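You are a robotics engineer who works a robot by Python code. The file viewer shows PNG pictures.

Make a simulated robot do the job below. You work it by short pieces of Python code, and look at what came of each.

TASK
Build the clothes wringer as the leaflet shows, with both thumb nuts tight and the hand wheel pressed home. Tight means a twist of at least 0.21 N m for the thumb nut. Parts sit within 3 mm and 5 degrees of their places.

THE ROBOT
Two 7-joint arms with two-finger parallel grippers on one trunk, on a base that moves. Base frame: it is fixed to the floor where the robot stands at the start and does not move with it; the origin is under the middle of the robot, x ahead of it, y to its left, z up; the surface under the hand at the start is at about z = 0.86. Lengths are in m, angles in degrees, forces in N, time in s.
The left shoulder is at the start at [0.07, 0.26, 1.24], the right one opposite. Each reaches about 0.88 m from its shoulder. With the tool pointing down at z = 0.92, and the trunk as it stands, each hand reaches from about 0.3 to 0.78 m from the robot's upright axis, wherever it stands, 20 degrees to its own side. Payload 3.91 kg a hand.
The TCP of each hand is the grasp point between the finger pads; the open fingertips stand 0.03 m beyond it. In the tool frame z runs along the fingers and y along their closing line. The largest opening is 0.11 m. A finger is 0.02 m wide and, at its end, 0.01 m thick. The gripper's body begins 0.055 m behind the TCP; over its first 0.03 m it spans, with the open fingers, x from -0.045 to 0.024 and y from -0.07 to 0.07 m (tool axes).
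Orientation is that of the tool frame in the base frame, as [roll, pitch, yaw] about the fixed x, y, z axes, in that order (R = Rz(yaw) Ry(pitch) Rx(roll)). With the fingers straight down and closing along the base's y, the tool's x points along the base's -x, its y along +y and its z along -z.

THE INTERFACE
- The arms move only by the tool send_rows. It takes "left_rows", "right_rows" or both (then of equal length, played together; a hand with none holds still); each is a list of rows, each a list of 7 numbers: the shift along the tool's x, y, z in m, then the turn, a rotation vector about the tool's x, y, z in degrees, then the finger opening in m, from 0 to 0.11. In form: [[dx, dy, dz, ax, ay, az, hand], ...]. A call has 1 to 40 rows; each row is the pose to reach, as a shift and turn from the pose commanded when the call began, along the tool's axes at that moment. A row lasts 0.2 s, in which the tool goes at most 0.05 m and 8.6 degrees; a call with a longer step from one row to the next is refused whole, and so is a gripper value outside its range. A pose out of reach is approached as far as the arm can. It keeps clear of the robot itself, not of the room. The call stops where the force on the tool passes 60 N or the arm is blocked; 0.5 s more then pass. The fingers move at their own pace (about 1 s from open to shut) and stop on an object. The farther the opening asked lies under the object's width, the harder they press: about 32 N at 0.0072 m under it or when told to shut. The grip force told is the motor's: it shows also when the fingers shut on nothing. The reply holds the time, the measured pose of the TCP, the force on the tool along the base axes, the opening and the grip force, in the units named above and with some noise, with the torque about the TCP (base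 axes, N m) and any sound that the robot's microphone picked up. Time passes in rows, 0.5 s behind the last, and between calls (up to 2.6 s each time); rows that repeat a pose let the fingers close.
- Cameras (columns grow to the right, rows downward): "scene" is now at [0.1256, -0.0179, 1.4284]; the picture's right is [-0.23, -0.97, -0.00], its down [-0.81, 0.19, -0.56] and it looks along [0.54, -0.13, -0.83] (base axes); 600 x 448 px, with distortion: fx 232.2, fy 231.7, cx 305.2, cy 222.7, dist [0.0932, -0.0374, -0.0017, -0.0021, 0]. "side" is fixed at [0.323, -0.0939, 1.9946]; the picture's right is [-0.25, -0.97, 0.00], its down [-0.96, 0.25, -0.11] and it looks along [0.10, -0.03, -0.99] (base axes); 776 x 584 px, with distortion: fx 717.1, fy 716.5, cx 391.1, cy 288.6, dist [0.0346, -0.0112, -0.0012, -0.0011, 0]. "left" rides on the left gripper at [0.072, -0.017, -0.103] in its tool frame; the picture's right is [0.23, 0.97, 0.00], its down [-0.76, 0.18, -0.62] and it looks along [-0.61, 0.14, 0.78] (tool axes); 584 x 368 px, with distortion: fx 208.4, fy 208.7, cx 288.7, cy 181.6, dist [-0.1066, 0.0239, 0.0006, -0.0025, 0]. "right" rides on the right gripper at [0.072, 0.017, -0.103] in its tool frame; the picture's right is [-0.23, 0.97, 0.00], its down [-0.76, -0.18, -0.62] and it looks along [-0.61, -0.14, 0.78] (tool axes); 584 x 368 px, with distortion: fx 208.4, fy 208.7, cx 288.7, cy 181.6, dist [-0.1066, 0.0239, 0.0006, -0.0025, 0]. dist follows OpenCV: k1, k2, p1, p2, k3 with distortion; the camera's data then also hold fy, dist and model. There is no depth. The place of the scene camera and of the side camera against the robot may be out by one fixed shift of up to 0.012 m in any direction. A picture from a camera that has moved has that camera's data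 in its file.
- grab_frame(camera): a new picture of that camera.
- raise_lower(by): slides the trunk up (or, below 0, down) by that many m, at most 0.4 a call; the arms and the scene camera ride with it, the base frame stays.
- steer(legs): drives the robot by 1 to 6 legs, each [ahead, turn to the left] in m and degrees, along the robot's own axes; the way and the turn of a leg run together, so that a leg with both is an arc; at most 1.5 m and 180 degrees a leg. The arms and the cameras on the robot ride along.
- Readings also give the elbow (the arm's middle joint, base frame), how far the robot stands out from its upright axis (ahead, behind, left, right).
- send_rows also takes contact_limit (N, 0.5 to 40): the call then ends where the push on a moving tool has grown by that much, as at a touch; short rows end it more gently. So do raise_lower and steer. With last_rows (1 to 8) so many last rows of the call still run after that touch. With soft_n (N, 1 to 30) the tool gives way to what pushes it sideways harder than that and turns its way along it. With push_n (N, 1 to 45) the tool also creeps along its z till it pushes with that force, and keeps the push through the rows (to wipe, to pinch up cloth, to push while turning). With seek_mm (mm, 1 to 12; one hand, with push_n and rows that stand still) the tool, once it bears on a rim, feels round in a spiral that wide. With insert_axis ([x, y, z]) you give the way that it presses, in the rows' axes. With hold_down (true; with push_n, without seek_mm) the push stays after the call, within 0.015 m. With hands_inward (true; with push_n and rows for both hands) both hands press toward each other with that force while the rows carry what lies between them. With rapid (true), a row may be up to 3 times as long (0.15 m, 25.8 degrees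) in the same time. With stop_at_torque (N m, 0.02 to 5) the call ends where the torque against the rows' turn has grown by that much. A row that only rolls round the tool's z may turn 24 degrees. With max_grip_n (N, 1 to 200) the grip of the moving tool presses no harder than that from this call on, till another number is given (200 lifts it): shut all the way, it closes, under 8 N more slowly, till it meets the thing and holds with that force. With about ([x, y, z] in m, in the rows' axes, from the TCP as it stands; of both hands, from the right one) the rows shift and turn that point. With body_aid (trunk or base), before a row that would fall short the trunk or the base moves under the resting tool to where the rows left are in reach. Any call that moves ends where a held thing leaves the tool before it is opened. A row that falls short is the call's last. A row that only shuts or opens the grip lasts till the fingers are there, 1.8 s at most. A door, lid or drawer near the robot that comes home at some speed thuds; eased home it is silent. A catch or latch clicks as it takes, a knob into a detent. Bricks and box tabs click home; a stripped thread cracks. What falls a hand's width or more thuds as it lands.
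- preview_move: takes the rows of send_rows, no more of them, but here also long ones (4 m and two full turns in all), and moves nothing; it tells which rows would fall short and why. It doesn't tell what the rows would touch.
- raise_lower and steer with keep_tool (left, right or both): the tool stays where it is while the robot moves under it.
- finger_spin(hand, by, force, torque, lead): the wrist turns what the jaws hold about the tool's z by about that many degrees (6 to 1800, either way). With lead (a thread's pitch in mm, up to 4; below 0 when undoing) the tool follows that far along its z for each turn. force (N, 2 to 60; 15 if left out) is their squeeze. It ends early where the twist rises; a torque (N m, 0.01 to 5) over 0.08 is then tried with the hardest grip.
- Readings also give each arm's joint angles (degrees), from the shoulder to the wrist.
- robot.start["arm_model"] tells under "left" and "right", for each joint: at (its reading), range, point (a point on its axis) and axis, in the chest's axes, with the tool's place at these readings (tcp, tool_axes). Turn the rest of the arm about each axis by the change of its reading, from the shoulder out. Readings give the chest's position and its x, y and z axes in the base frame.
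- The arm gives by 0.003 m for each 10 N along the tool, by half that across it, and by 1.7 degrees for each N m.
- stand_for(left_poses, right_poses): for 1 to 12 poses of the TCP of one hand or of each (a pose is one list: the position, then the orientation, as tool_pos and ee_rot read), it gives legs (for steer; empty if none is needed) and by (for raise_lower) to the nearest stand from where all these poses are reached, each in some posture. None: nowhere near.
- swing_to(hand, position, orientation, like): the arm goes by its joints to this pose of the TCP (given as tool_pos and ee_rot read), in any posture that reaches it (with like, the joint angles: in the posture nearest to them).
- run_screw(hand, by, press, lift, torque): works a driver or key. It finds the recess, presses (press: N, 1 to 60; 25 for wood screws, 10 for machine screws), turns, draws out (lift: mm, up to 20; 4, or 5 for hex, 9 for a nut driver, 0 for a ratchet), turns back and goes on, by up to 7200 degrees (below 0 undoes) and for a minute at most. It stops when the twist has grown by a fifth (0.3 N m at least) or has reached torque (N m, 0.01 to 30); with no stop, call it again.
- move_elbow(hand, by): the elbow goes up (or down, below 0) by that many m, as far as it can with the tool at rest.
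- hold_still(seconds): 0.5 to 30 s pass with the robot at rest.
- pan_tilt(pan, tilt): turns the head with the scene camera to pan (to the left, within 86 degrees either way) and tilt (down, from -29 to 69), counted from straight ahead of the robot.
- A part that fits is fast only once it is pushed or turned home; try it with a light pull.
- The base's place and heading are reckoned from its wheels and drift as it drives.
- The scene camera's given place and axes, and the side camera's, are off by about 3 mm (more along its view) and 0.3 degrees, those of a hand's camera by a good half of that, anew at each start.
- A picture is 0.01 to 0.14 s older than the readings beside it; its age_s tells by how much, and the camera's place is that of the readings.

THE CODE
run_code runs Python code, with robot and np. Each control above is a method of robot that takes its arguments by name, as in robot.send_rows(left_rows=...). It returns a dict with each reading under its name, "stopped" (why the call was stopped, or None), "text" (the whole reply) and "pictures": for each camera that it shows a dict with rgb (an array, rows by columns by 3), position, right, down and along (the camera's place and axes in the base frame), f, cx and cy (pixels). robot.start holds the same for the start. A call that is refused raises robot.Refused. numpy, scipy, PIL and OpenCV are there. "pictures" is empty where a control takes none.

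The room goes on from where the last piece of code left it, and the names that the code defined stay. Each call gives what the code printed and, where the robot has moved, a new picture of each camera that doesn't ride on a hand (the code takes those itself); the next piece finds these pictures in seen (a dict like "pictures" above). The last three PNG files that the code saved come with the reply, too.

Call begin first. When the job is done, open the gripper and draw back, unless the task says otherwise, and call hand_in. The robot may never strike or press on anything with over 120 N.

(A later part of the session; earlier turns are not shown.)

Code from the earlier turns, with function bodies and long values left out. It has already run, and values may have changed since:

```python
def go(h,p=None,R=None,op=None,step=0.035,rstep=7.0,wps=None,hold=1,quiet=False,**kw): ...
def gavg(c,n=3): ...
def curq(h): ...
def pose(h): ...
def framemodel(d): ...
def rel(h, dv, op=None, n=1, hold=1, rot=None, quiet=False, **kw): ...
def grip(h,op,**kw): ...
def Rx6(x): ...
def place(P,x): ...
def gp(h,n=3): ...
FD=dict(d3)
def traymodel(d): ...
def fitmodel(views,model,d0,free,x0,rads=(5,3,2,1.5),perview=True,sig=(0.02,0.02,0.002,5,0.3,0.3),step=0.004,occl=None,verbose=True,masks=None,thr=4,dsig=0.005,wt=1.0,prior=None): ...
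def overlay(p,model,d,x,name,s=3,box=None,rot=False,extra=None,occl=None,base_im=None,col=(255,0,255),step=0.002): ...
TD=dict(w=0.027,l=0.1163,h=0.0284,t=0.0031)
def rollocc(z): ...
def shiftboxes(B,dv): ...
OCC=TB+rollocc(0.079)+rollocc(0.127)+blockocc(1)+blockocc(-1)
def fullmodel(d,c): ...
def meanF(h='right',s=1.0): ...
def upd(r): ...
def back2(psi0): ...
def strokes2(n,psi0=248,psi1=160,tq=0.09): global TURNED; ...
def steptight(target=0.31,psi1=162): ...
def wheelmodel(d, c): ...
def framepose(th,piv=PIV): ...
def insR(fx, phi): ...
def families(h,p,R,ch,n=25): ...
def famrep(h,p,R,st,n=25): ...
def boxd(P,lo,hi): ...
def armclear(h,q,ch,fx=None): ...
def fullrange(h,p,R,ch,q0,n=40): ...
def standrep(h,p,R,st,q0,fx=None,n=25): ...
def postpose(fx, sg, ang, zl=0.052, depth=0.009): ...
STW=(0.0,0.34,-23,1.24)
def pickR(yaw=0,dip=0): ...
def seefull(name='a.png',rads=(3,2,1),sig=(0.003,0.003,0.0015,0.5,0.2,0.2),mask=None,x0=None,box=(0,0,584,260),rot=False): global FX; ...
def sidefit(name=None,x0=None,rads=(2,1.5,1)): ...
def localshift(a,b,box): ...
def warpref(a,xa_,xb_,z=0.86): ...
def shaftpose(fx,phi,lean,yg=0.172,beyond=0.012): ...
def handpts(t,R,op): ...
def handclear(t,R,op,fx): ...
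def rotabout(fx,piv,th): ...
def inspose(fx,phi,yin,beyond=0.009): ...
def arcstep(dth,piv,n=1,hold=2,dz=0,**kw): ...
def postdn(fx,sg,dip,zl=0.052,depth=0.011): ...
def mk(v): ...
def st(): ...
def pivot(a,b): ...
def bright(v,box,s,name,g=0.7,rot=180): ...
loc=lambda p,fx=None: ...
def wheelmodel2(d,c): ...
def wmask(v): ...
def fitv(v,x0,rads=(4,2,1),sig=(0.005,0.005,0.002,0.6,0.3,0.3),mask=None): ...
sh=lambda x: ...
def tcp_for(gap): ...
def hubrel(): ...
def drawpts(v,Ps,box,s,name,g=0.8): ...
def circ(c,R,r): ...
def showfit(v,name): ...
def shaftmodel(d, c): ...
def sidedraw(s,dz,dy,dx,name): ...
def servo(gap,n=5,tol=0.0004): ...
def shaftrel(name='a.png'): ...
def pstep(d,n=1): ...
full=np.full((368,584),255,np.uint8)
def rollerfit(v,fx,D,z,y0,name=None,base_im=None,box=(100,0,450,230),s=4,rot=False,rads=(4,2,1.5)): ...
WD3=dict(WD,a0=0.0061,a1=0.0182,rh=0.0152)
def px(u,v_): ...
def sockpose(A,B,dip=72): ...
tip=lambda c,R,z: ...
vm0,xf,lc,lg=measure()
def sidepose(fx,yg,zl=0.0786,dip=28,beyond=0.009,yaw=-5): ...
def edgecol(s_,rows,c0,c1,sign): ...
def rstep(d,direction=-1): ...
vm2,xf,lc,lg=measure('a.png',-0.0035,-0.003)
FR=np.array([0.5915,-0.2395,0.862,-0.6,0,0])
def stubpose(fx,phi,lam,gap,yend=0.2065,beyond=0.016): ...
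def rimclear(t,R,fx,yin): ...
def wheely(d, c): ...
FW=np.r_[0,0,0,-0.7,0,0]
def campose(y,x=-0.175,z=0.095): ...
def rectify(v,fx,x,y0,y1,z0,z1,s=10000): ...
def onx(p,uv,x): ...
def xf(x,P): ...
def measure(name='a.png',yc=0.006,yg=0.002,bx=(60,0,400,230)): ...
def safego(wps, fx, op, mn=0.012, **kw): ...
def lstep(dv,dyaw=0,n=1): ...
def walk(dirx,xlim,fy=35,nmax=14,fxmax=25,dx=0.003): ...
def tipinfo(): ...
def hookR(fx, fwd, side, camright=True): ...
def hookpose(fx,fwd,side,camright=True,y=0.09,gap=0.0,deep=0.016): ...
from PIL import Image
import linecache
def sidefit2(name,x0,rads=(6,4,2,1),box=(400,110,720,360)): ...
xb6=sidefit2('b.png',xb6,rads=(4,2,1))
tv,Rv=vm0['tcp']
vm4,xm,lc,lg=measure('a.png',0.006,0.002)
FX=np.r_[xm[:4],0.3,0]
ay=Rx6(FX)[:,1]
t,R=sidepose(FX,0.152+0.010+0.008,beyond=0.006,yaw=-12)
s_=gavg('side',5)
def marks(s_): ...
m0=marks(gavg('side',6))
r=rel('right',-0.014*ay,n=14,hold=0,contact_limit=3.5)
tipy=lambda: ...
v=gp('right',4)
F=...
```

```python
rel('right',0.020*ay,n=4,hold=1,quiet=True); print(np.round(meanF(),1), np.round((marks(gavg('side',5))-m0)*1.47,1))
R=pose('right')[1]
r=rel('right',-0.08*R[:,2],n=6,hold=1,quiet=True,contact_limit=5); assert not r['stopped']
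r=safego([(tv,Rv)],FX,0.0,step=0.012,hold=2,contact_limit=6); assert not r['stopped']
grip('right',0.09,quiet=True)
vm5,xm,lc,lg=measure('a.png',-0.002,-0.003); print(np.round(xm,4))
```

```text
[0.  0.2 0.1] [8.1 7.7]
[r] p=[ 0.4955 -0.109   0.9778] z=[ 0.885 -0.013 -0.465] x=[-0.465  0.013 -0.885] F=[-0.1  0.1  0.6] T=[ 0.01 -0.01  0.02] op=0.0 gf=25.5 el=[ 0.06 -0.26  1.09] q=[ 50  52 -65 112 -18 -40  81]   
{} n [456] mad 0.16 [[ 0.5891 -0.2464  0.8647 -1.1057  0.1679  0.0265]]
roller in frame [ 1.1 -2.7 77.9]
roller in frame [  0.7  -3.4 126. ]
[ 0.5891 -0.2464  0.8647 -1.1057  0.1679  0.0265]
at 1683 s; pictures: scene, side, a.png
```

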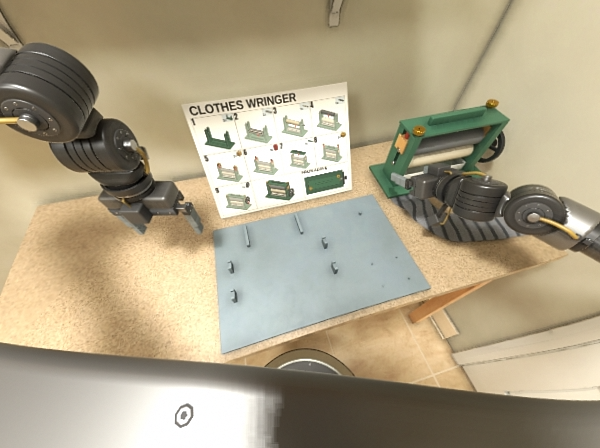

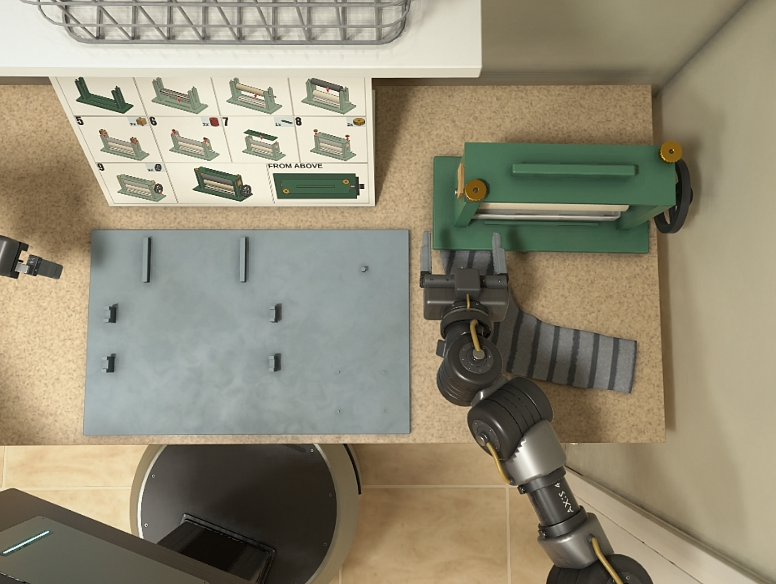

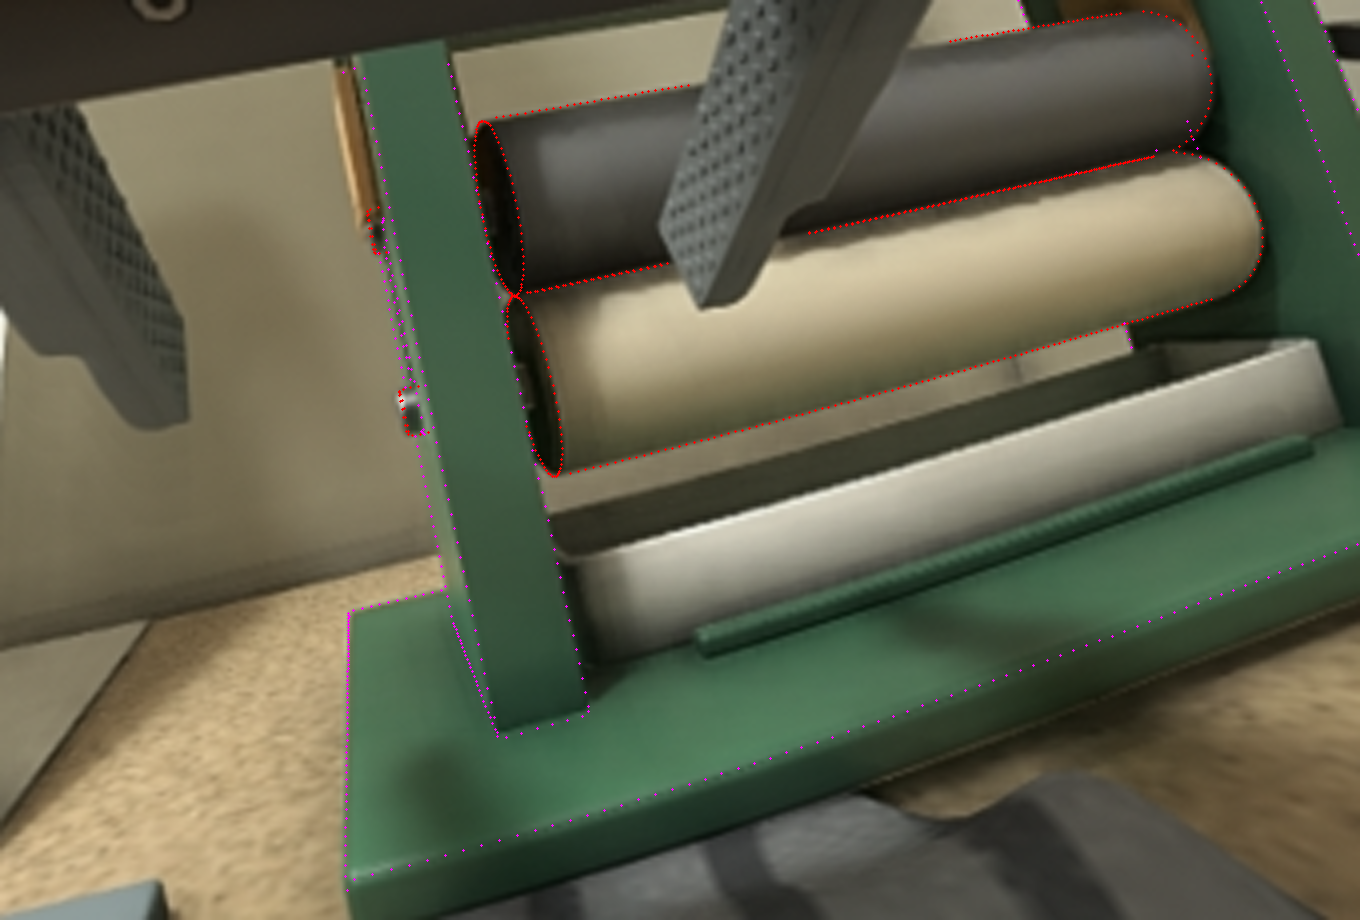

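```python
def trayfull(d):
    E,B=traymodel(d); w,l,h,c=d['w'],d['l'],d['h'],0.005
    E+= [(np.array([-w,sg*(l-0.001),0.002]),np.array([-w,sg*(l-0.001),h-0.002])) for sg in (1,-1)]
    return E,B
def trayfit(v,fx,name,box,s=4,rot=True,model=traymodel,rads=(3,2,1)):
    l0=np.array([0,0,0.012]); x0=np.r_[place(l0,fx),fx[3:]]; oc=shiftboxes(framemodel(FD)[1]+rollocc(0.127),-l0)
    d,X=fitmodel([v],model,TD,[],x0,rads=rads,sig=(0.002,0.004,0.001,0.5,0.2,0.2),occl=oc,step=0.0015,verbose=False,masks=[np.ones(v['rgb'].shape[:2],np.uint8)])
    print('tray in frame',np.round(Rx6(fx).T@(X[0][:3]-fx[:3])*1000,1),np.round(X[0][3:]-x0[3:],2))
    overlay(v,model,TD,X[0],name,s,box=box,rot=rot,col=(0,255,255),step=0.002,occl=oc); return X[0]
trayfit(vm5,xm,'a.png',(60,0,300,130),6)
ps=gavg('side',6); xs_=sidefit2(None,xb6,rads=(3,2,1)); trayfit(ps,xs_,'b.png',(455,185,655,245),7,rot=False,rads=(2,1))
```

```text
tray in frame [-0.4 -0.5 10.9] [-0.12 -0.02  0.22]
tray in frame [ 0.9 -1.7 12.1] [-0.01 -0.    0.  ]
at 1683 s; pictures: a.png, b.png
```

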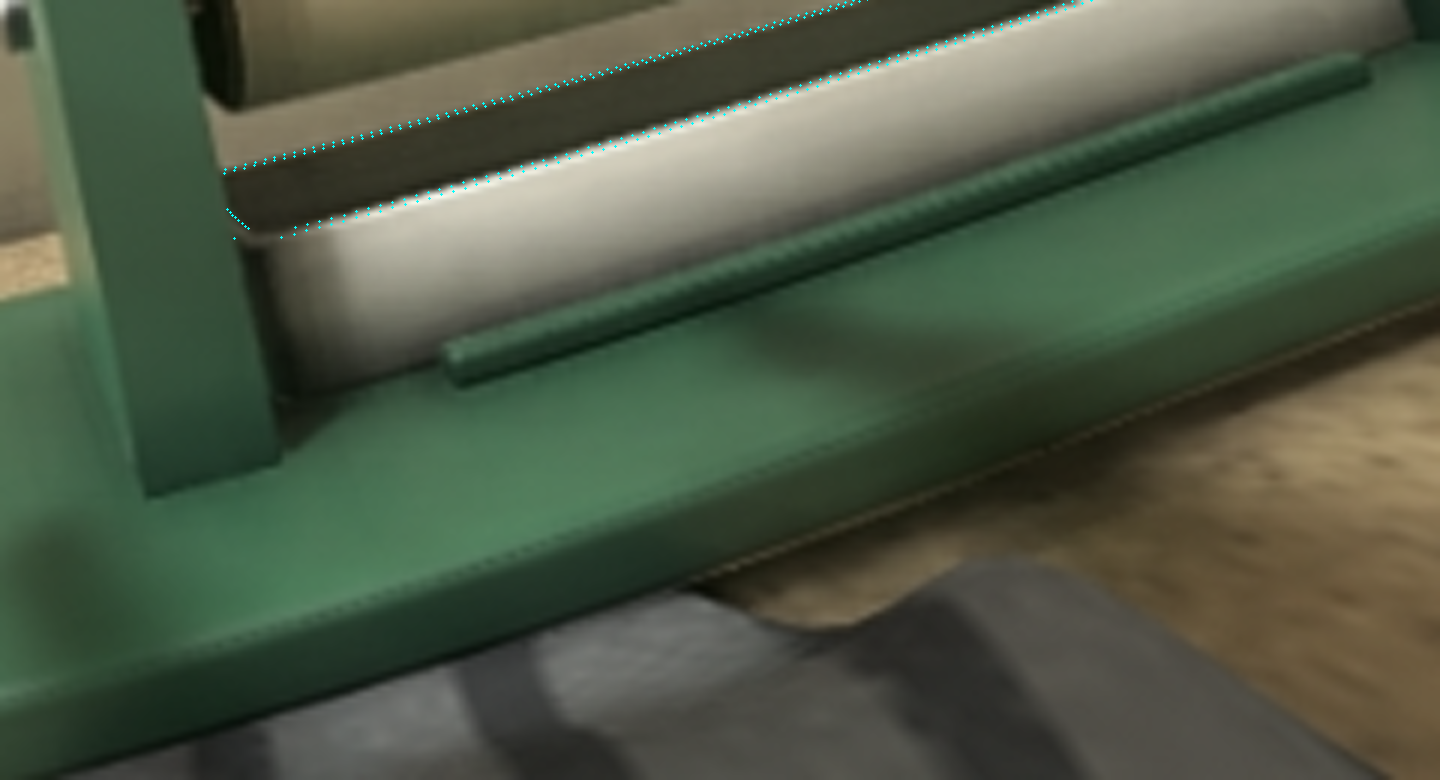

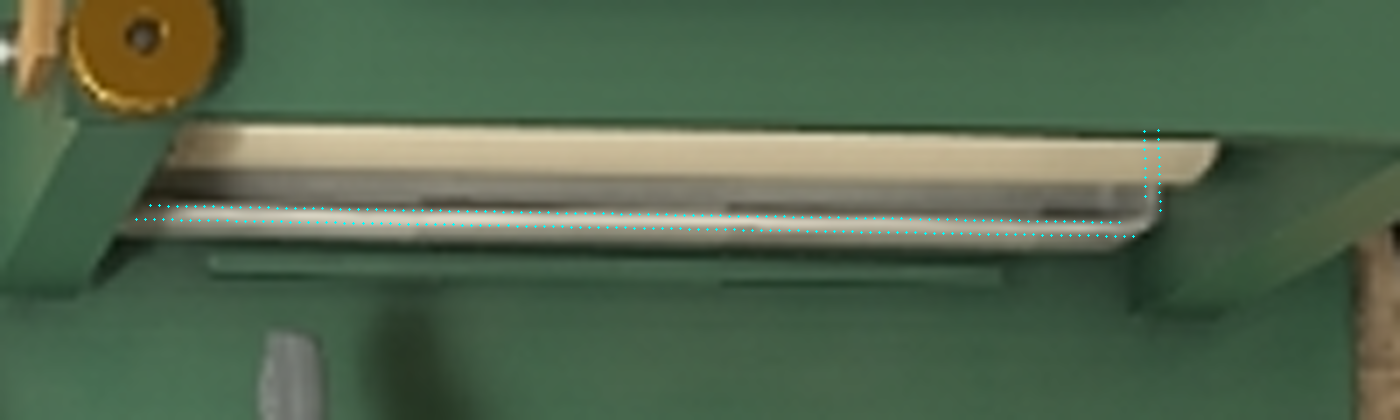

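```python
for vv in (vm0,vm2,vm4):
    x_=fitv(vv,np.array([0.5905,-0.241,0.862,-0.6,0,0]) if vv is not vm4 else xm,rads=(6,4,2,1),sig=(0.005,0.005,0.003,0.6,0.5,0.5),mask=full)
    trayfit(vv,x_,None,(60,0,300,130),2)
print('old FW',FW,'old FR',FR)
FR2=np.array([0.5893,-0.2452,0.863,-1.1,0.3,0])
for lam in (19,22,25):
    t,R=stubpose(FR2,20,lam,0.005,yend=0.2065,beyond=0.010); print(lam,np.round(t,3),handclear(t,R,0.0,FR2),rimclear(*stubpose(FR2,20,lam,0.0,beyond=0.010),FR2,0.167))
    print('   ',standrep('right',t,R,(0.0015,0.3486,-21.1,1.245),[60,37,-58,34,-13,13,150],FR2))
t,R=stubpose(FW,20,19,0.005,yend=0.207,beyond=0.010); print('old',np.round(t,3),handclear(t,R,0.0,FW)); print('   ',standrep('right',t,R,STW,[60,37,-58,34,-13,13,150],FW))
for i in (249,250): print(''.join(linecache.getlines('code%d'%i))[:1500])
```

```text
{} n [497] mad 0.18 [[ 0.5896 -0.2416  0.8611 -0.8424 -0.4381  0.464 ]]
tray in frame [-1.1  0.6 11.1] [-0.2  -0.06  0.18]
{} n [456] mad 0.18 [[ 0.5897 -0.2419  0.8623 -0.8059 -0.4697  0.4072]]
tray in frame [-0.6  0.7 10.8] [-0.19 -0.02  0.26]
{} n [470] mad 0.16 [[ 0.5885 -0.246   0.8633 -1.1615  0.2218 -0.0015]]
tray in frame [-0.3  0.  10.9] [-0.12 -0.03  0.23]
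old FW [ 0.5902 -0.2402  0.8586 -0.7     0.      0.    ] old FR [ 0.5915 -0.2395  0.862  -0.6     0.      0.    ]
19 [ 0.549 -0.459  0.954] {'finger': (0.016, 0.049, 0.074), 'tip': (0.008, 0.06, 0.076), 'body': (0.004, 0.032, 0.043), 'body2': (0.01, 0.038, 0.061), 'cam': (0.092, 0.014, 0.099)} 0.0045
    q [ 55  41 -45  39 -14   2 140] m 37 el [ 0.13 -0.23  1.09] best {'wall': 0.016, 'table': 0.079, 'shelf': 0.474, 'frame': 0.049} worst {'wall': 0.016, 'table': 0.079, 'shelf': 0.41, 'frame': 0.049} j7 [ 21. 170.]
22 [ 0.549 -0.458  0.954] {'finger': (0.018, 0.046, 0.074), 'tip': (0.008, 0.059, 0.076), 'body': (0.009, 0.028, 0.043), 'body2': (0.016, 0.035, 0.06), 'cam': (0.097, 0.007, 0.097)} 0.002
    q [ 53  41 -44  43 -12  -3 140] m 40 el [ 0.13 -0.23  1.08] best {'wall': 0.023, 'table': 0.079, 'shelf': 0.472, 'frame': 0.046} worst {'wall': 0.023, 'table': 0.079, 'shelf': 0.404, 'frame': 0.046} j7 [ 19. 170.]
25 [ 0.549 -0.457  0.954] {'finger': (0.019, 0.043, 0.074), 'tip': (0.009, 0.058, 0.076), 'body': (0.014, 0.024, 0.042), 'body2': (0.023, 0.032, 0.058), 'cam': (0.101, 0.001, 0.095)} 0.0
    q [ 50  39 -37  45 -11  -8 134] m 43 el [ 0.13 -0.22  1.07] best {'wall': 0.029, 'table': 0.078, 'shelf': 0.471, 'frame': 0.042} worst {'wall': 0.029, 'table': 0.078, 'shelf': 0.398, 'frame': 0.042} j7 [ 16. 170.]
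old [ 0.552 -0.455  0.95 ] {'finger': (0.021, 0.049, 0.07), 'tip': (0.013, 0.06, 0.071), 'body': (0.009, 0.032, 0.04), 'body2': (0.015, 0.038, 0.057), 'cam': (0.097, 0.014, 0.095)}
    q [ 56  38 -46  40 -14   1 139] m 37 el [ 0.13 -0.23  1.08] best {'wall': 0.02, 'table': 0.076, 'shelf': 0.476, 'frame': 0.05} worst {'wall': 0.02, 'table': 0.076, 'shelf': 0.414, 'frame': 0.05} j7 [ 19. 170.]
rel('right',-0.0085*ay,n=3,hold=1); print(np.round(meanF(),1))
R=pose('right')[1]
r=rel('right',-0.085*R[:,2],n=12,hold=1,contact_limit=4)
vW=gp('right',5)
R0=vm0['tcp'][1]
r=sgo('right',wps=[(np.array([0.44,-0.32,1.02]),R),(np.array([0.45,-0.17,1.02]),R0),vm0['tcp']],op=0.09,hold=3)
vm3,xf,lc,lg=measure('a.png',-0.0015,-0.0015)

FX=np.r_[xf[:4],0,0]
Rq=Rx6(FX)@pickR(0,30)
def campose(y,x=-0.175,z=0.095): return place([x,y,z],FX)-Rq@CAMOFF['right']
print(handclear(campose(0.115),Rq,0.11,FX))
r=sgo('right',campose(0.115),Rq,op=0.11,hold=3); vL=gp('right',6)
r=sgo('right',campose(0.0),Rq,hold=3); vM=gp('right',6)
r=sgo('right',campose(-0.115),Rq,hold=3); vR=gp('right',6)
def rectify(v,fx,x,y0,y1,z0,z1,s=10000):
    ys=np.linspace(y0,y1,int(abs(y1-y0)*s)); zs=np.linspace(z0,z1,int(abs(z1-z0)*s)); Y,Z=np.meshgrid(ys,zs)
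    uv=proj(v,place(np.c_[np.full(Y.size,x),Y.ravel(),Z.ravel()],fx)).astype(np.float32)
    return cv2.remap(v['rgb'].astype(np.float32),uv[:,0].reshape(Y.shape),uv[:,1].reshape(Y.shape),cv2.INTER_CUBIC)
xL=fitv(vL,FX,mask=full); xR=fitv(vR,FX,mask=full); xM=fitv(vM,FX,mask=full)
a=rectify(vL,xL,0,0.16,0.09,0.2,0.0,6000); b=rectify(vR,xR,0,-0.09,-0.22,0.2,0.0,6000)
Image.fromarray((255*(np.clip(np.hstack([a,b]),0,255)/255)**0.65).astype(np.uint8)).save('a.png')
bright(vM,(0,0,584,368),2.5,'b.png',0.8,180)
at 1683 s; pictures: none, as the robot has not moved
```

```python
FX=np.r_[xm[:4],0.3,0]; FX[1]+=0.0015; FX[2]-=0.0007; ay=Rx6(FX)[:,1]
Rd=Rx6(FX)@pickR(0,22); c_=place([0.001,0.01,0.078],FX); td=c_-(0.024+0.03)*Rd[:,2]
print(np.round(td,4),handclear(td,Rd,0.0,FX)); print(standrep('right',td,Rd,(0.0015,0.3486,-21.1,1.245),curq('right'),FX))
grip('right',0.0,quiet=True)
pre=td-0.045*Rd[:,2]; print(handclear(pre,Rd,0.0,FX))
r=safego([(pre,Rd)],FX,0.0,step=0.012,hold=3,contact_limit=5); assert not r['stopped']
v=gp('right',5); bright(v,(0,0,584,368),2.4,'a.png',0.7,180)
x_=fitv(v,FX,rads=(5,3,2,1),sig=(0.004,0.004,0.003,0.5,0.5,0.5),mask=full); print(np.round(x_,4))
```

```text
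[ 0.5402 -0.2345  0.9623] {'finger': (0.233, 0.003, 0.09), 'tip': (0.242, 0.0, 0.081), 'body': (0.184, 0.042, 0.1), 'body2': (0.194, 0.068, 0.097), 'cam': (0.247, 0.086, 0.025)}
q [ 39  46 -39  86 -22 -17  61] m 57 el [ 0.06 -0.23  1.05] best {'wall': 0.176, 'table': 0.093, 'shelf': 0.407, 'frame': 0.06} worst {'wall': 0.14, 'table': 0.024, 'shelf': 0.407, 'frame': 0.06} j7 [-18. 105.]
{'finger': (0.234, 0.045, 0.107), 'tip': (0.243, 0.018, 0.098), 'body': (0.185, 0.084, 0.117), 'body2': (0.195, 0.11, 0.114), 'cam': (0.248, 0.131, 0.042)}
[r] p=[ 0.499  -0.2334  0.9785] z=[ 0.925 -0.015 -0.379] x=[-0.379  0.006 -0.925] F=[ 0.  -0.5 -0.2] T=[-0.02  0.   -0.01] op=0.0001 gf=21.9 el=[ 0.02 -0.27  1.11] q=[ 49  59 -63  96 -11 -17  74]   
{} n [393] mad 0.18 [[ 0.5906 -0.2457  0.8631 -1.4133  0.1425  0.1603]]
[ 0.5906 -0.2457  0.8631 -1.4133  0.1425  0.1603]
at 1690 s; pictures: scene, side, a.png
```

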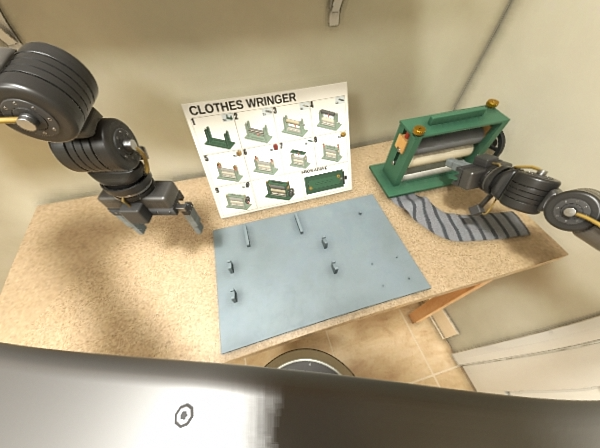

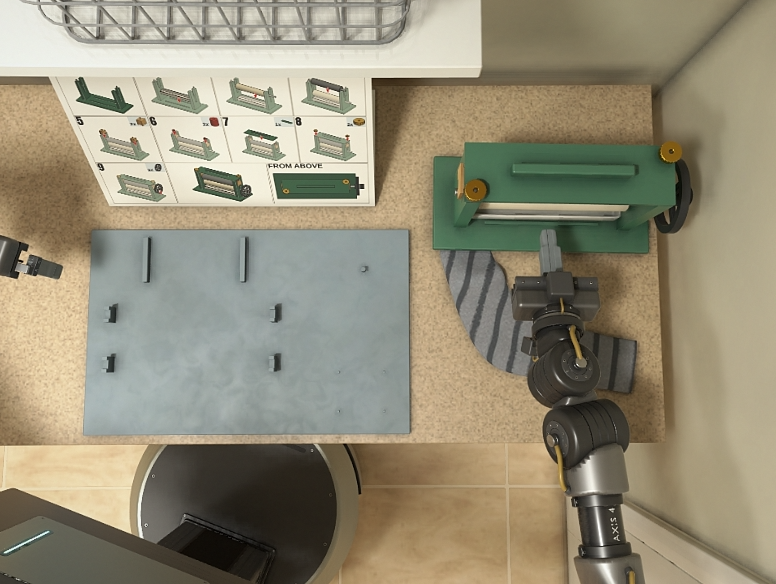

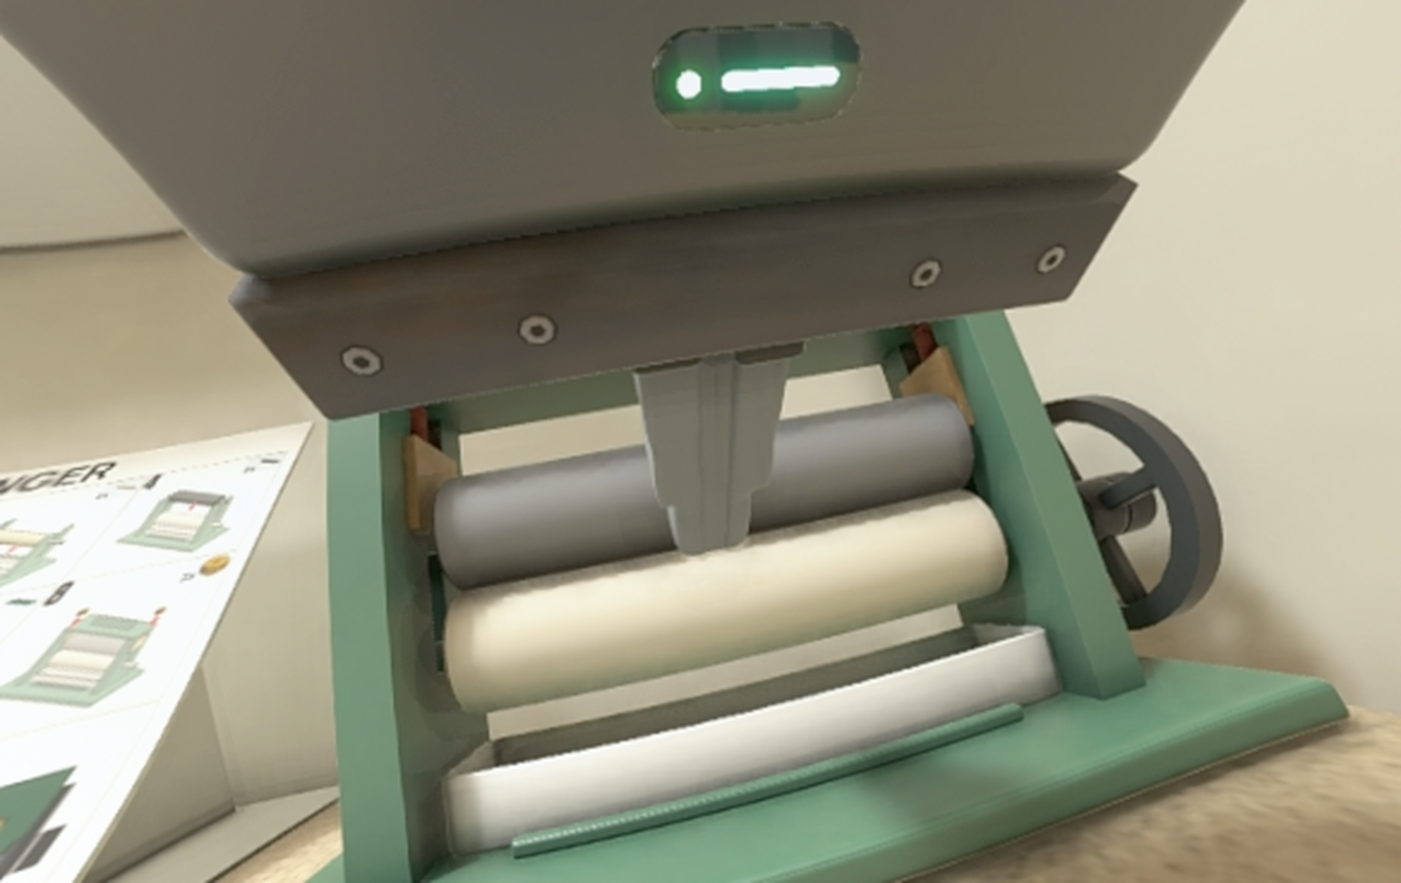

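```python
def fmarks(s_): return np.array([edgecol(s_,(235,247),642,656,1),edgecol(s_,(175,200),669,680,-1),edgecol(s_,(170,230),427,439,-1)])
S_=gavg('side',6); m0=marks(S_); f0=fmarks(S_); print(m0,f0)
u=Rd[:,2]
r=go('right',td-0.008*u,Rd,step=0.006,contact_limit=3,hold=1); assert not r['stopped']
r=rel('right',0.014*u,n=14,hold=0,contact_limit=4); print(np.round(meanF(),1), np.round((pose('right')[0]-td)@u*1000,1))
t00=pose('right')[0].copy()
def dstat():
    F=meanF('right',0.5); S_=gavg('side',4); m=-(marks(S_)-m0)*1.47; f=-(fmarks(S_)-f0)*1.47
    print('press %.1f side %.1f up %.1f'%(-F@u,-F@ay,F@Rd[:,0]),'tcp',np.round((pose('right')[0]-t00)*1000,1),'roller,stub left',np.round(m,1),'frame left',np.round(f,1)); return F,m,f
for i in range(8):
    rel('right',0.0015*u,hold=1,quiet=True); F,m,f=dstat()
    if -F@u>13.5: break
```

```text
[627.8471 692.3929] [649.148  675.6144 432.3414]
[r] p=[ 0.5326 -0.2338  0.9655] z=[ 0.929 -0.007 -0.37 ] x=[-0.37   0.011 -0.929] F=[-0.6  0.8 -0.2] T=[ 0.03 -0.02  0.01] op=0.0001 gf=22.0 el=[ 0.05 -0.26  1.1 ] q=[ 50  53 -63  89 -11 -15  72]   
[r] p=[ 0.5413 -0.2346  0.9629] z=[ 0.929 -0.012 -0.37 ] x=[-0.37   0.012 -0.929] F=[ 0.  -0.1 -0.8] T=[ 0.    0.02 -0.03] op=0.0001 gf=22.6 el=[ 0.06 -0.26  1.1 ] q=[ 51  52 -64  87 -10 -14  72] {'table': 0.049} STOP:stopped in row 12 (right hand): the force on the tool changed by as much as was asked; the commanded pose now  
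[-2.  -0.5 -0. ] 0.8
press 5.5 side 0.3 up 0.7 tcp [0. 0. 0.] roller,stub left [0. 0.] frame left [ 0.  0. -0.]
press 7.4 side 1.1 up 0.7 tcp [-0.   0.1  0. ] roller,stub left [0. 0.] frame left [0. 0. 0.]
press 10.0 side 0.9 up 0.4 tcp [ 0.1  0.  -0.1] roller,stub left [0.1 0. ] frame left [0. 0. 0.]
press 14.0 side 0.2 up 1.3 tcp [0.1 0.  0. ] roller,stub left [0.1 0. ] frame left [0.1 0.  0. ]
at 1700 s; pictures: scene, side
```

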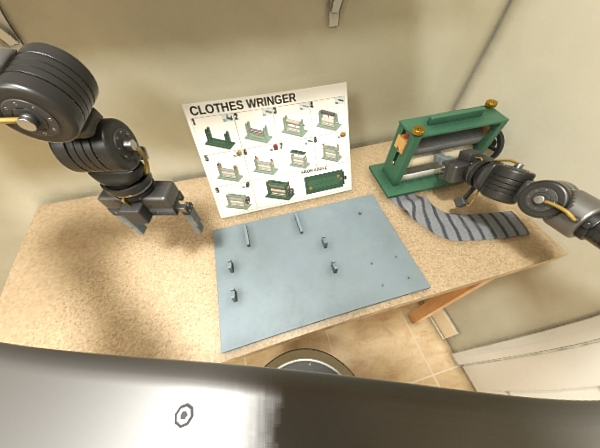

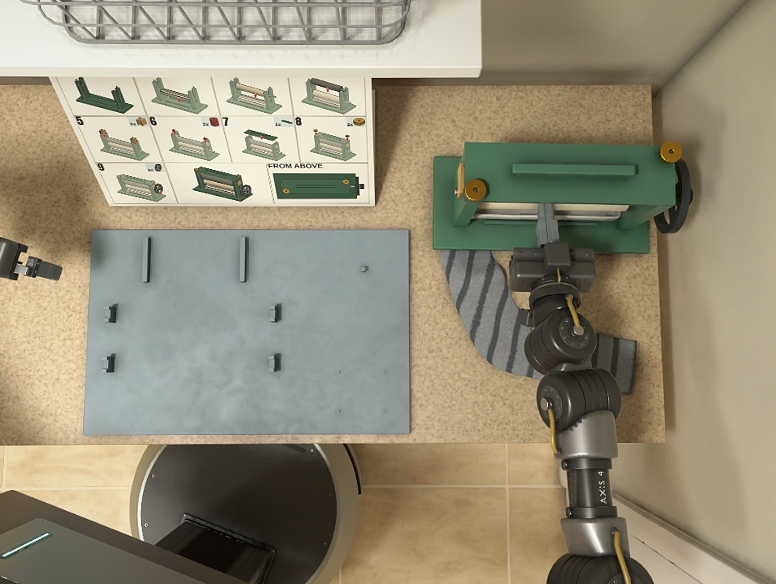

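```python
rel('right',0.001*u,hold=1,quiet=True); F,m,f=dstat()
for i in range(18):
    side=-F@ay
    rel('right',(0.0012 if side<7 else 0.0007)*ay+np.clip((16+F@u)/2400,-0.0005,0.0005)*u,hold=1,quiet=True); F,m,f=dstat()
    if m.mean()-f.mean()>1.5 or -F@ay>17 or (pose('right')[0]-t00)@ay>0.007: break
```

```text
press 16.2 side -0.1 up 1.5 tcp [ 0.1  0.  -0.1] roller,stub left [0.1 0. ] frame left [0.1 0.1 0. ]
press 17.2 side 0.6 up 1.3 tcp [ 0.2  0.1 -0.1] roller,stub left [0.2 0.1] frame left [-0.   0.1  0. ]
press 13.4 side 4.0 up 1.8 tcp [ 0.1  0.2 -0.1] roller,stub left [0.2 0.1] frame left [0.1 0.1 0. ]
press 13.6 side 5.6 up 1.7 tcp [ 0.1  0.3 -0.1] roller,stub left [0.3 0. ] frame left [0.1 0.1 0. ]
press 16.1 side 6.3 up 1.2 tcp [ 0.2  0.5 -0.1] roller,stub left [0.3 0.1] frame left [-0.   0.1 -0. ]
press 15.4 side 9.4 up 1.1 tcp [-1.1  1.1 -0.7] roller,stub left [0.3 0.1] frame left [0.1 0.1 0. ]
press 15.6 side 9.6 up 1.0 tcp [-1.1  1.1 -0.7] roller,stub left [0.3 0. ] frame left [0.1 0.1 0. ]
press 15.9 side 10.6 up 1.2 tcp [-1.2  1.2 -0.7] roller,stub left [0.3 0.1] frame left [0.1 0.1 0. ]
press 16.1 side 11.2 up 0.8 tcp [-1.2  1.2 -0.7] roller,stub left [0.4 0.1] frame left [ 0.1  0.1 -0. ]
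press 15.9 side 11.0 up 1.1 tcp [-1.2  1.2 -0.7] roller,stub left [0.4 0.1] frame left [0.1 0.1 0. ]
press 16.2 side 12.1 up 1.0 tcp [-1.1  1.4 -0.7] roller,stub left [0.5 0.1] frame left [-0.   0.2 -0. ]
press 14.7 side 13.4 up 0.3 tcp [-1.1  1.3 -1.3] roller,stub left [0.5 0.1] frame left [-0.1  0.2 -0. ]
press 16.5 side 13.6 up 1.0 tcp [-1.   1.3 -1.3] roller,stub left [0.6 0.1] frame left [ 0.   0.1 -0. ]
press 17.0 side 15.0 up 1.0 tcp [-1.   1.4 -1.3] roller,stub left [0.6 0.1] frame left [ 0.1  0.1 -0. ]
press 16.0 side 14.3 up 0.8 tcp [-0.3  2.1 -0.9] roller,stub left [0.6 0.1] frame left [-0.   0.1  0. ]
press 15.4 side 13.8 up 0.5 tcp [-0.6  4.1 -0.3] roller,stub left [0.6 0.1] frame left [ 0.   0.1 -0. ]
press 15.3 side 13.5 up 0.7 tcp [-0.5  5.3 -0.9] roller,stub left [0.6 0.2] frame left [ 0.1  0.1 -0. ]
press 14.9 side 13.5 up 0.5 tcp [-0.3  6.9 -0.4] roller,stub left [0.6 0.2] frame left [ 0.1  0.1 -0. ]
press 15.8 side 14.2 up -0.7 tcp [-0.3  7.2 -0.5] roller,stub left [0.7 0.2] frame left [ 0.   0.8 -0. ]
at 1719 s; pictures: scene, side
```

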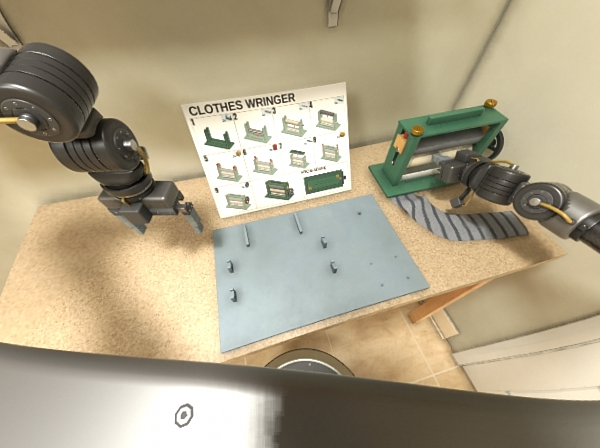

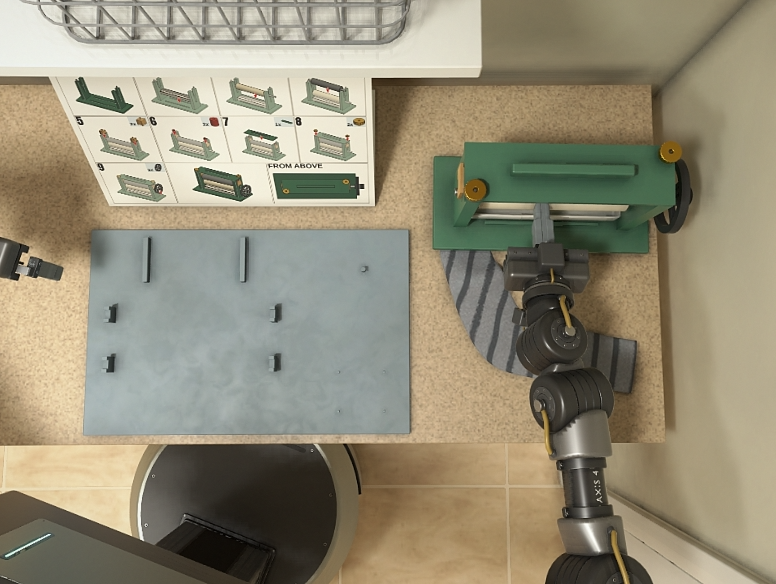

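```python
rel('right',-0.010*ay-0.001*u,n=3,hold=1,quiet=True); F,m,f=dstat()
rel('right',-0.016*u,n=4,hold=1,quiet=True); F,m,f=dstat()
ex=Rx6(FX)[:,0]; tn=t00+0.0045*ex+np.array([0,0,0.011])
r=go('right',tn-0.010*ex,Rd,step=0.003,contact_limit=3,hold=2); assert not r['stopped']
r=rel('right',0.015*ex,n=15,hold=0,contact_limit=4); print(np.round(meanF(),1), np.round((pose('right')[0]-tn)*1000,1))
t01=t00.copy(); t00=pose('right')[0].copy()
def dstat():
    F=meanF('right',0.5); S_=gavg('side',4); m=-(marks(S_)-m0)*1.47; f=-(fmarks(S_)-f0)*1.47
    print('press %.1f side %.1f up %.1f'%(-F@ex,-F@ay,F[2]),'tcp',np.round((pose('right')[0]-t00)*1000,1),'roller,stub left',np.round(m,1),'frame left',np.round(f,1)); return F,m,f
F,m,f=dstat()
for i in range(10):
    rel('right',0.0015*ex+np.array([0,0,np.clip(F[2]*0.0002,-0.001,0.001)]),hold=1,quiet=True); F,m,f=dstat()
    if -F@ex>18: break
v=gp('right',4); bright(v,(150,100,450,330),4,'a.png',0.7,180)
```

```text
press 17.1 side -0.5 up 1.4 tcp [-0.3  6.4 -0.3] roller,stub left [0.6 0.1] frame left [ 0.1  0.  -0. ]
press -0.2 side 0.0 up 0.3 tcp [-6.7  5.8  2.5] roller,stub left [0.5 0.2] frame left [-0. -0.  0.]
[r] p=[ 0.5344 -0.2348  0.9747] z=[ 0.925 -0.018 -0.379] x=[-0.379  0.01  -0.925] F=[0.2 0.1 0. ] T=[0.01 0.   0.  ] op=0.0001 gf=22.6 el=[ 0.06 -0.26  1.1 ] q=[ 51  54 -63  89 -12 -16  73]   
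[r] p=[ 0.543  -0.2364  0.9726] z=[ 0.924 -0.016 -0.381] x=[-0.381  0.01  -0.925] F=[-2.5  0.4 -1.6] T=[0.01 0.09 0.01] op=0.0001 gf=22.6 el=[ 0.07 -0.26  1.1 ] q=[ 52  52 -63  87 -13 -15  72]  STOP:stopped in row 13 (right hand): the force on the tool changed by as much as was asked; the commanded pose now  
[-2.3  0.2 -2.1] [-3.1 -1.6 -1.1]
press 2.5 side -0.3 up -2.6 tcp [0.1 0.  0. ] roller,stub left [0.3 0.1] frame left [ 0. -0.  0.]
press 3.2 side 0.1 up -3.0 tcp [ 1.  -0.3 -0.5] roller,stub left [0.3 0.1] frame left [-0. -0.  0.]
press 4.3 side -0.3 up -3.5 tcp [ 2.9 -1.7 -1.2] roller,stub left [0.3 0.1] frame left [ 0. -0.  0.]
press 7.8 side 0.0 up -2.0 tcp [ 3.  -1.6 -1.2] roller,stub left [0.3 0.1] frame left [-0. -0.  0.]
press 11.7 side -0.7 up -1.8 tcp [ 3.1 -1.6 -1.1] roller,stub left [0.3 0.1] frame left [ 0. -0.  0.]
press 13.8 side 0.5 up -0.8 tcp [ 3.1 -1.6 -1.1] roller,stub left [0.4 0.2] frame left [0. 0. 0.]
press 16.9 side 0.2 up -0.2 tcp [ 3.2 -1.6 -1.1] roller,stub left [0.4 0.1] frame left [0. 0. 0.]
press 20.6 side 0.5 up 0.0 tcp [ 3.3 -1.6 -1. ] roller,stub left [0.5 0.1] frame left [0.  0.1 0. ]
at 1736 s; pictures: scene, side, a.png
```

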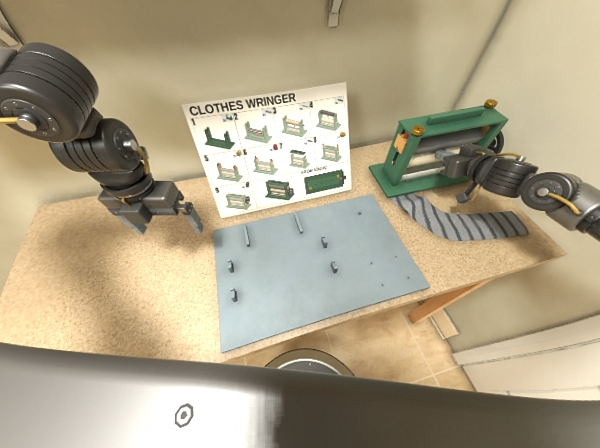

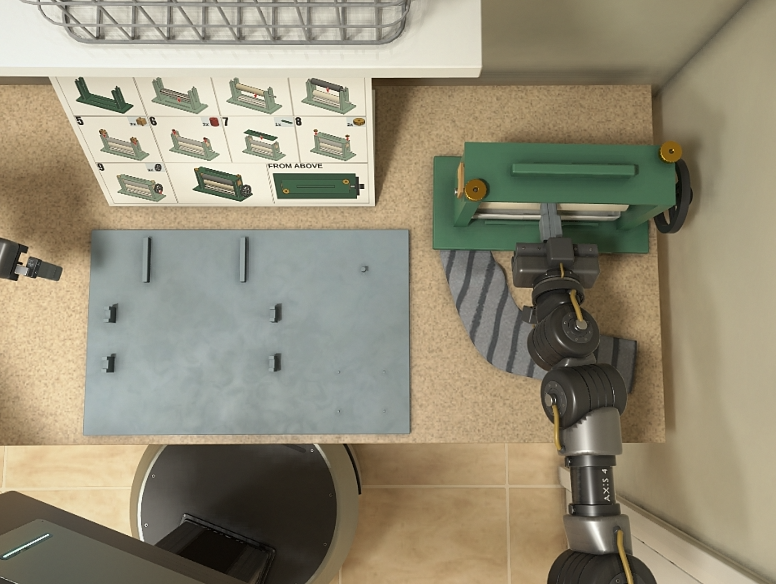

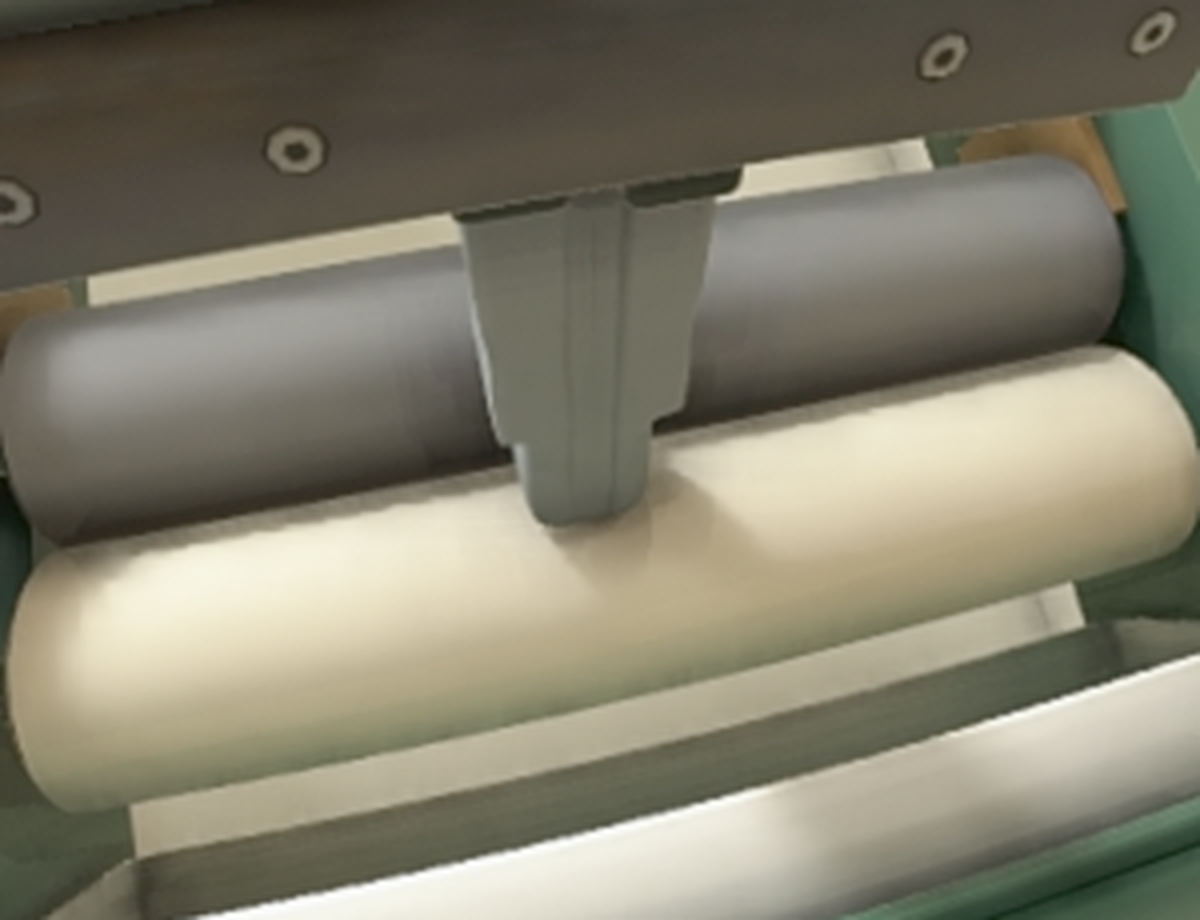

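```python
t00=pose('right')[0].copy(); mb=m.copy()
for i in range(22):
    side=-F@ay
    rel('right',(0.0015 if side<11 else 0.0007)*ay+np.clip((21+F@ex)/2400,-0.0005,0.0005)*ex,hold=1,quiet=True); F,m,f=dstat()
    if m[1]-f[[0,2]].mean()>1.5 or -F@ay>25 or (pose('right')[0]-t00)@ay>0.008: break
```

```text
press 21.6 side 1.9 up 0.3 tcp [-0.1  0.2  0. ] roller,stub left [0.5 0.1] frame left [-0.   0.1 -0. ]
press 20.3 side 3.0 up -0.1 tcp [-1.9  1.4 -0.3] roller,stub left [0.5 0.1] frame left [0.  0.1 0. ]
press 20.1 side 3.2 up 0.0 tcp [-2.2  1.6 -0.3] roller,stub left [0.5 0.2] frame left [-0.   0.1  0. ]
press 20.3 side 3.7 up 1.8 tcp [-1.   3.8  1. ] roller,stub left [0.5 0.2] frame left [0.  0.1 0. ]
press 20.4 side 3.9 up 0.4 tcp [-2.   5.4  0.6] roller,stub left [0.5 0.2] frame left [-0.   0.1  0. ]
press 20.8 side 4.8 up 1.3 tcp [-0.7  6.5  1.8] roller,stub left [0.5 0.2] frame left [0.  0.1 0. ]
press 20.5 side 4.3 up 1.6 tcp [-1.4  8.8  0.9] roller,stub left [0.6 0.2] frame left [0.  0.1 0. ]
at 1743 s; pictures: scene, side
```

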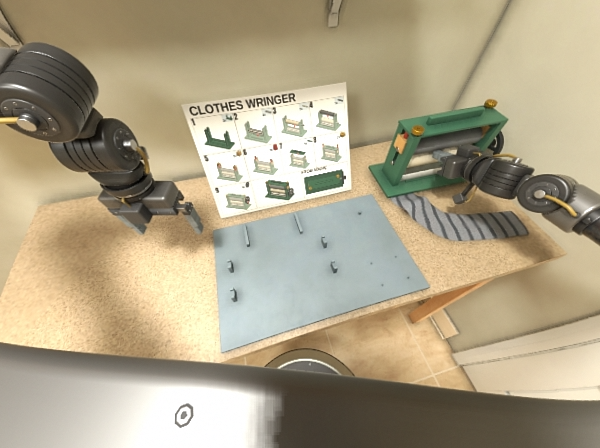

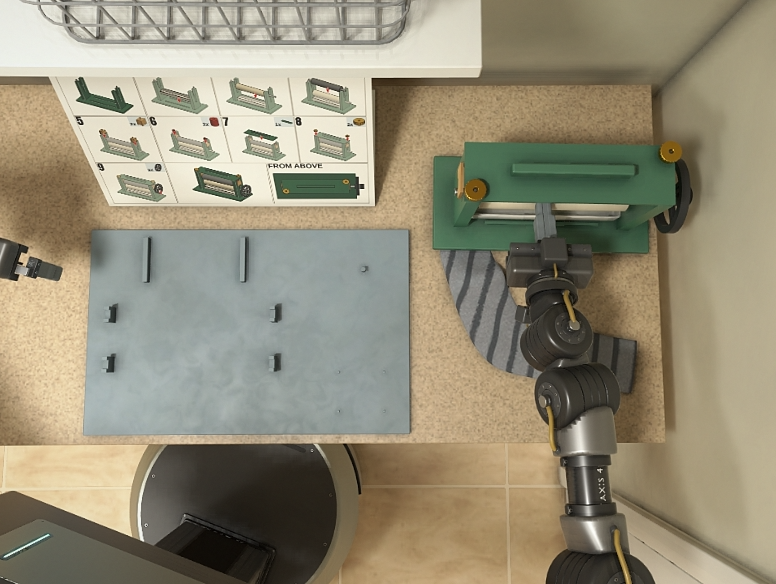

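```python
rel('right',-0.012*ex-0.002*ay,n=3,hold=1,quiet=True); F,m,f=dstat()
r=rel('right',-0.07*u,n=7,hold=1,quiet=True,contact_limit=5); assert not r['stopped']
FR2=np.array([0.5900,-0.2452,0.863,-1.2,0.3,0])
t,R=stubpose(FR2,20,20.5,0.0035,yend=0.2060,beyond=0.011); print(np.round(t,4),handclear(t,R,0.0,FR2),rimclear(*stubpose(FR2,20,20.5,0.0,yend=0.206,beyond=0.011),FR2,0.167))
pre=t-0.075*R[:,2]; print(handclear(pre,R,0.0,FR2))
R0=pose('right')[1]
r=safego([(np.array([0.45,-0.24,1.02]),R0),(np.array([0.44,-0.32,1.02]),R),(pre,R)],FR2,0.0,step=0.02,hold=2,contact_limit=6); assert not r['stopped']
v=gp('right',5); bx=(100,0,450,230)
x_=fitv(v,FR2,rads=(5,3,2,1),mask=full); print(np.round(x_,4))
xw=np.r_[place([0,-0.167,0.0786],FR2),FR2[3],0,0]
d,X=fitmodel([v],wheely,WD3,[],xw,rads=(8,5,3,2,1),sig=(0.005,0.005,0.004,0.5,0.5,0.01),step=0.002)
print('wheel in frame',np.round(Rx6(x_).T@(X[0][:3]-x_[:3])*1000,1))
im=overlay(v,fullmodel,FD,x_,None,4,box=bx,occl=OCC,step=0.003)
overlay(v,wheely,WD3,X[0],'a.png',4,box=bx,base_im=im,col=(0,255,255),step=0.003); print(armclear('right',curq('right'),None,FR2) if False else '')
```

```text
press -0.3 side 0.0 up 0.0 tcp [-1.7  9.9 -1.3] roller,stub left [0.5 0.1] frame left [-0.1 -0.   0.1]
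[ 0.5507 -0.4571  0.9532] {'finger': (0.019, 0.045, 0.073), 'tip': (0.01, 0.058, 0.075), 'body': (0.008, 0.028, 0.042), 'body2': (0.015, 0.035, 0.06), 'cam': (0.096, 0.009, 0.098)} 0.0028
{'finger': (0.046, 0.057, 0.097), 'tip': (0.038, 0.05, 0.096), 'body': (0.036, 0.076, 0.067), 'body2': (0.042, 0.101, 0.084), 'cam': (0.124, 0.075, 0.122)}
[r] p=[ 0.4851 -0.4317  0.9778] z=[ 0.872 -0.368 -0.323] x=[ 0.348  0.93  -0.118] F=[-0.6 -0.3  0. ] T=[ 0.01  0.   -0.03] op=0.0001 gf=22.5 el=[ 0.03 -0.26  1.09] q=[ 44  55 -47  71  -9 -13 152] {'wall': 0.041}  
{} n [159] mad 0.18 [[ 0.5912 -0.2449  0.8611 -1.4497  0.3817  0.0652]]
[ 0.5912 -0.2449  0.8611 -1.4497  0.3817  0.0652]
{} n [291] mad 0.1 [[ 0.5897 -0.4133  0.9372 -1.1114  0.4531 -0.    ]]
wheel in frame [   2.7 -168.    77.3]
at 1759 s; pictures: scene, side, a.png
```

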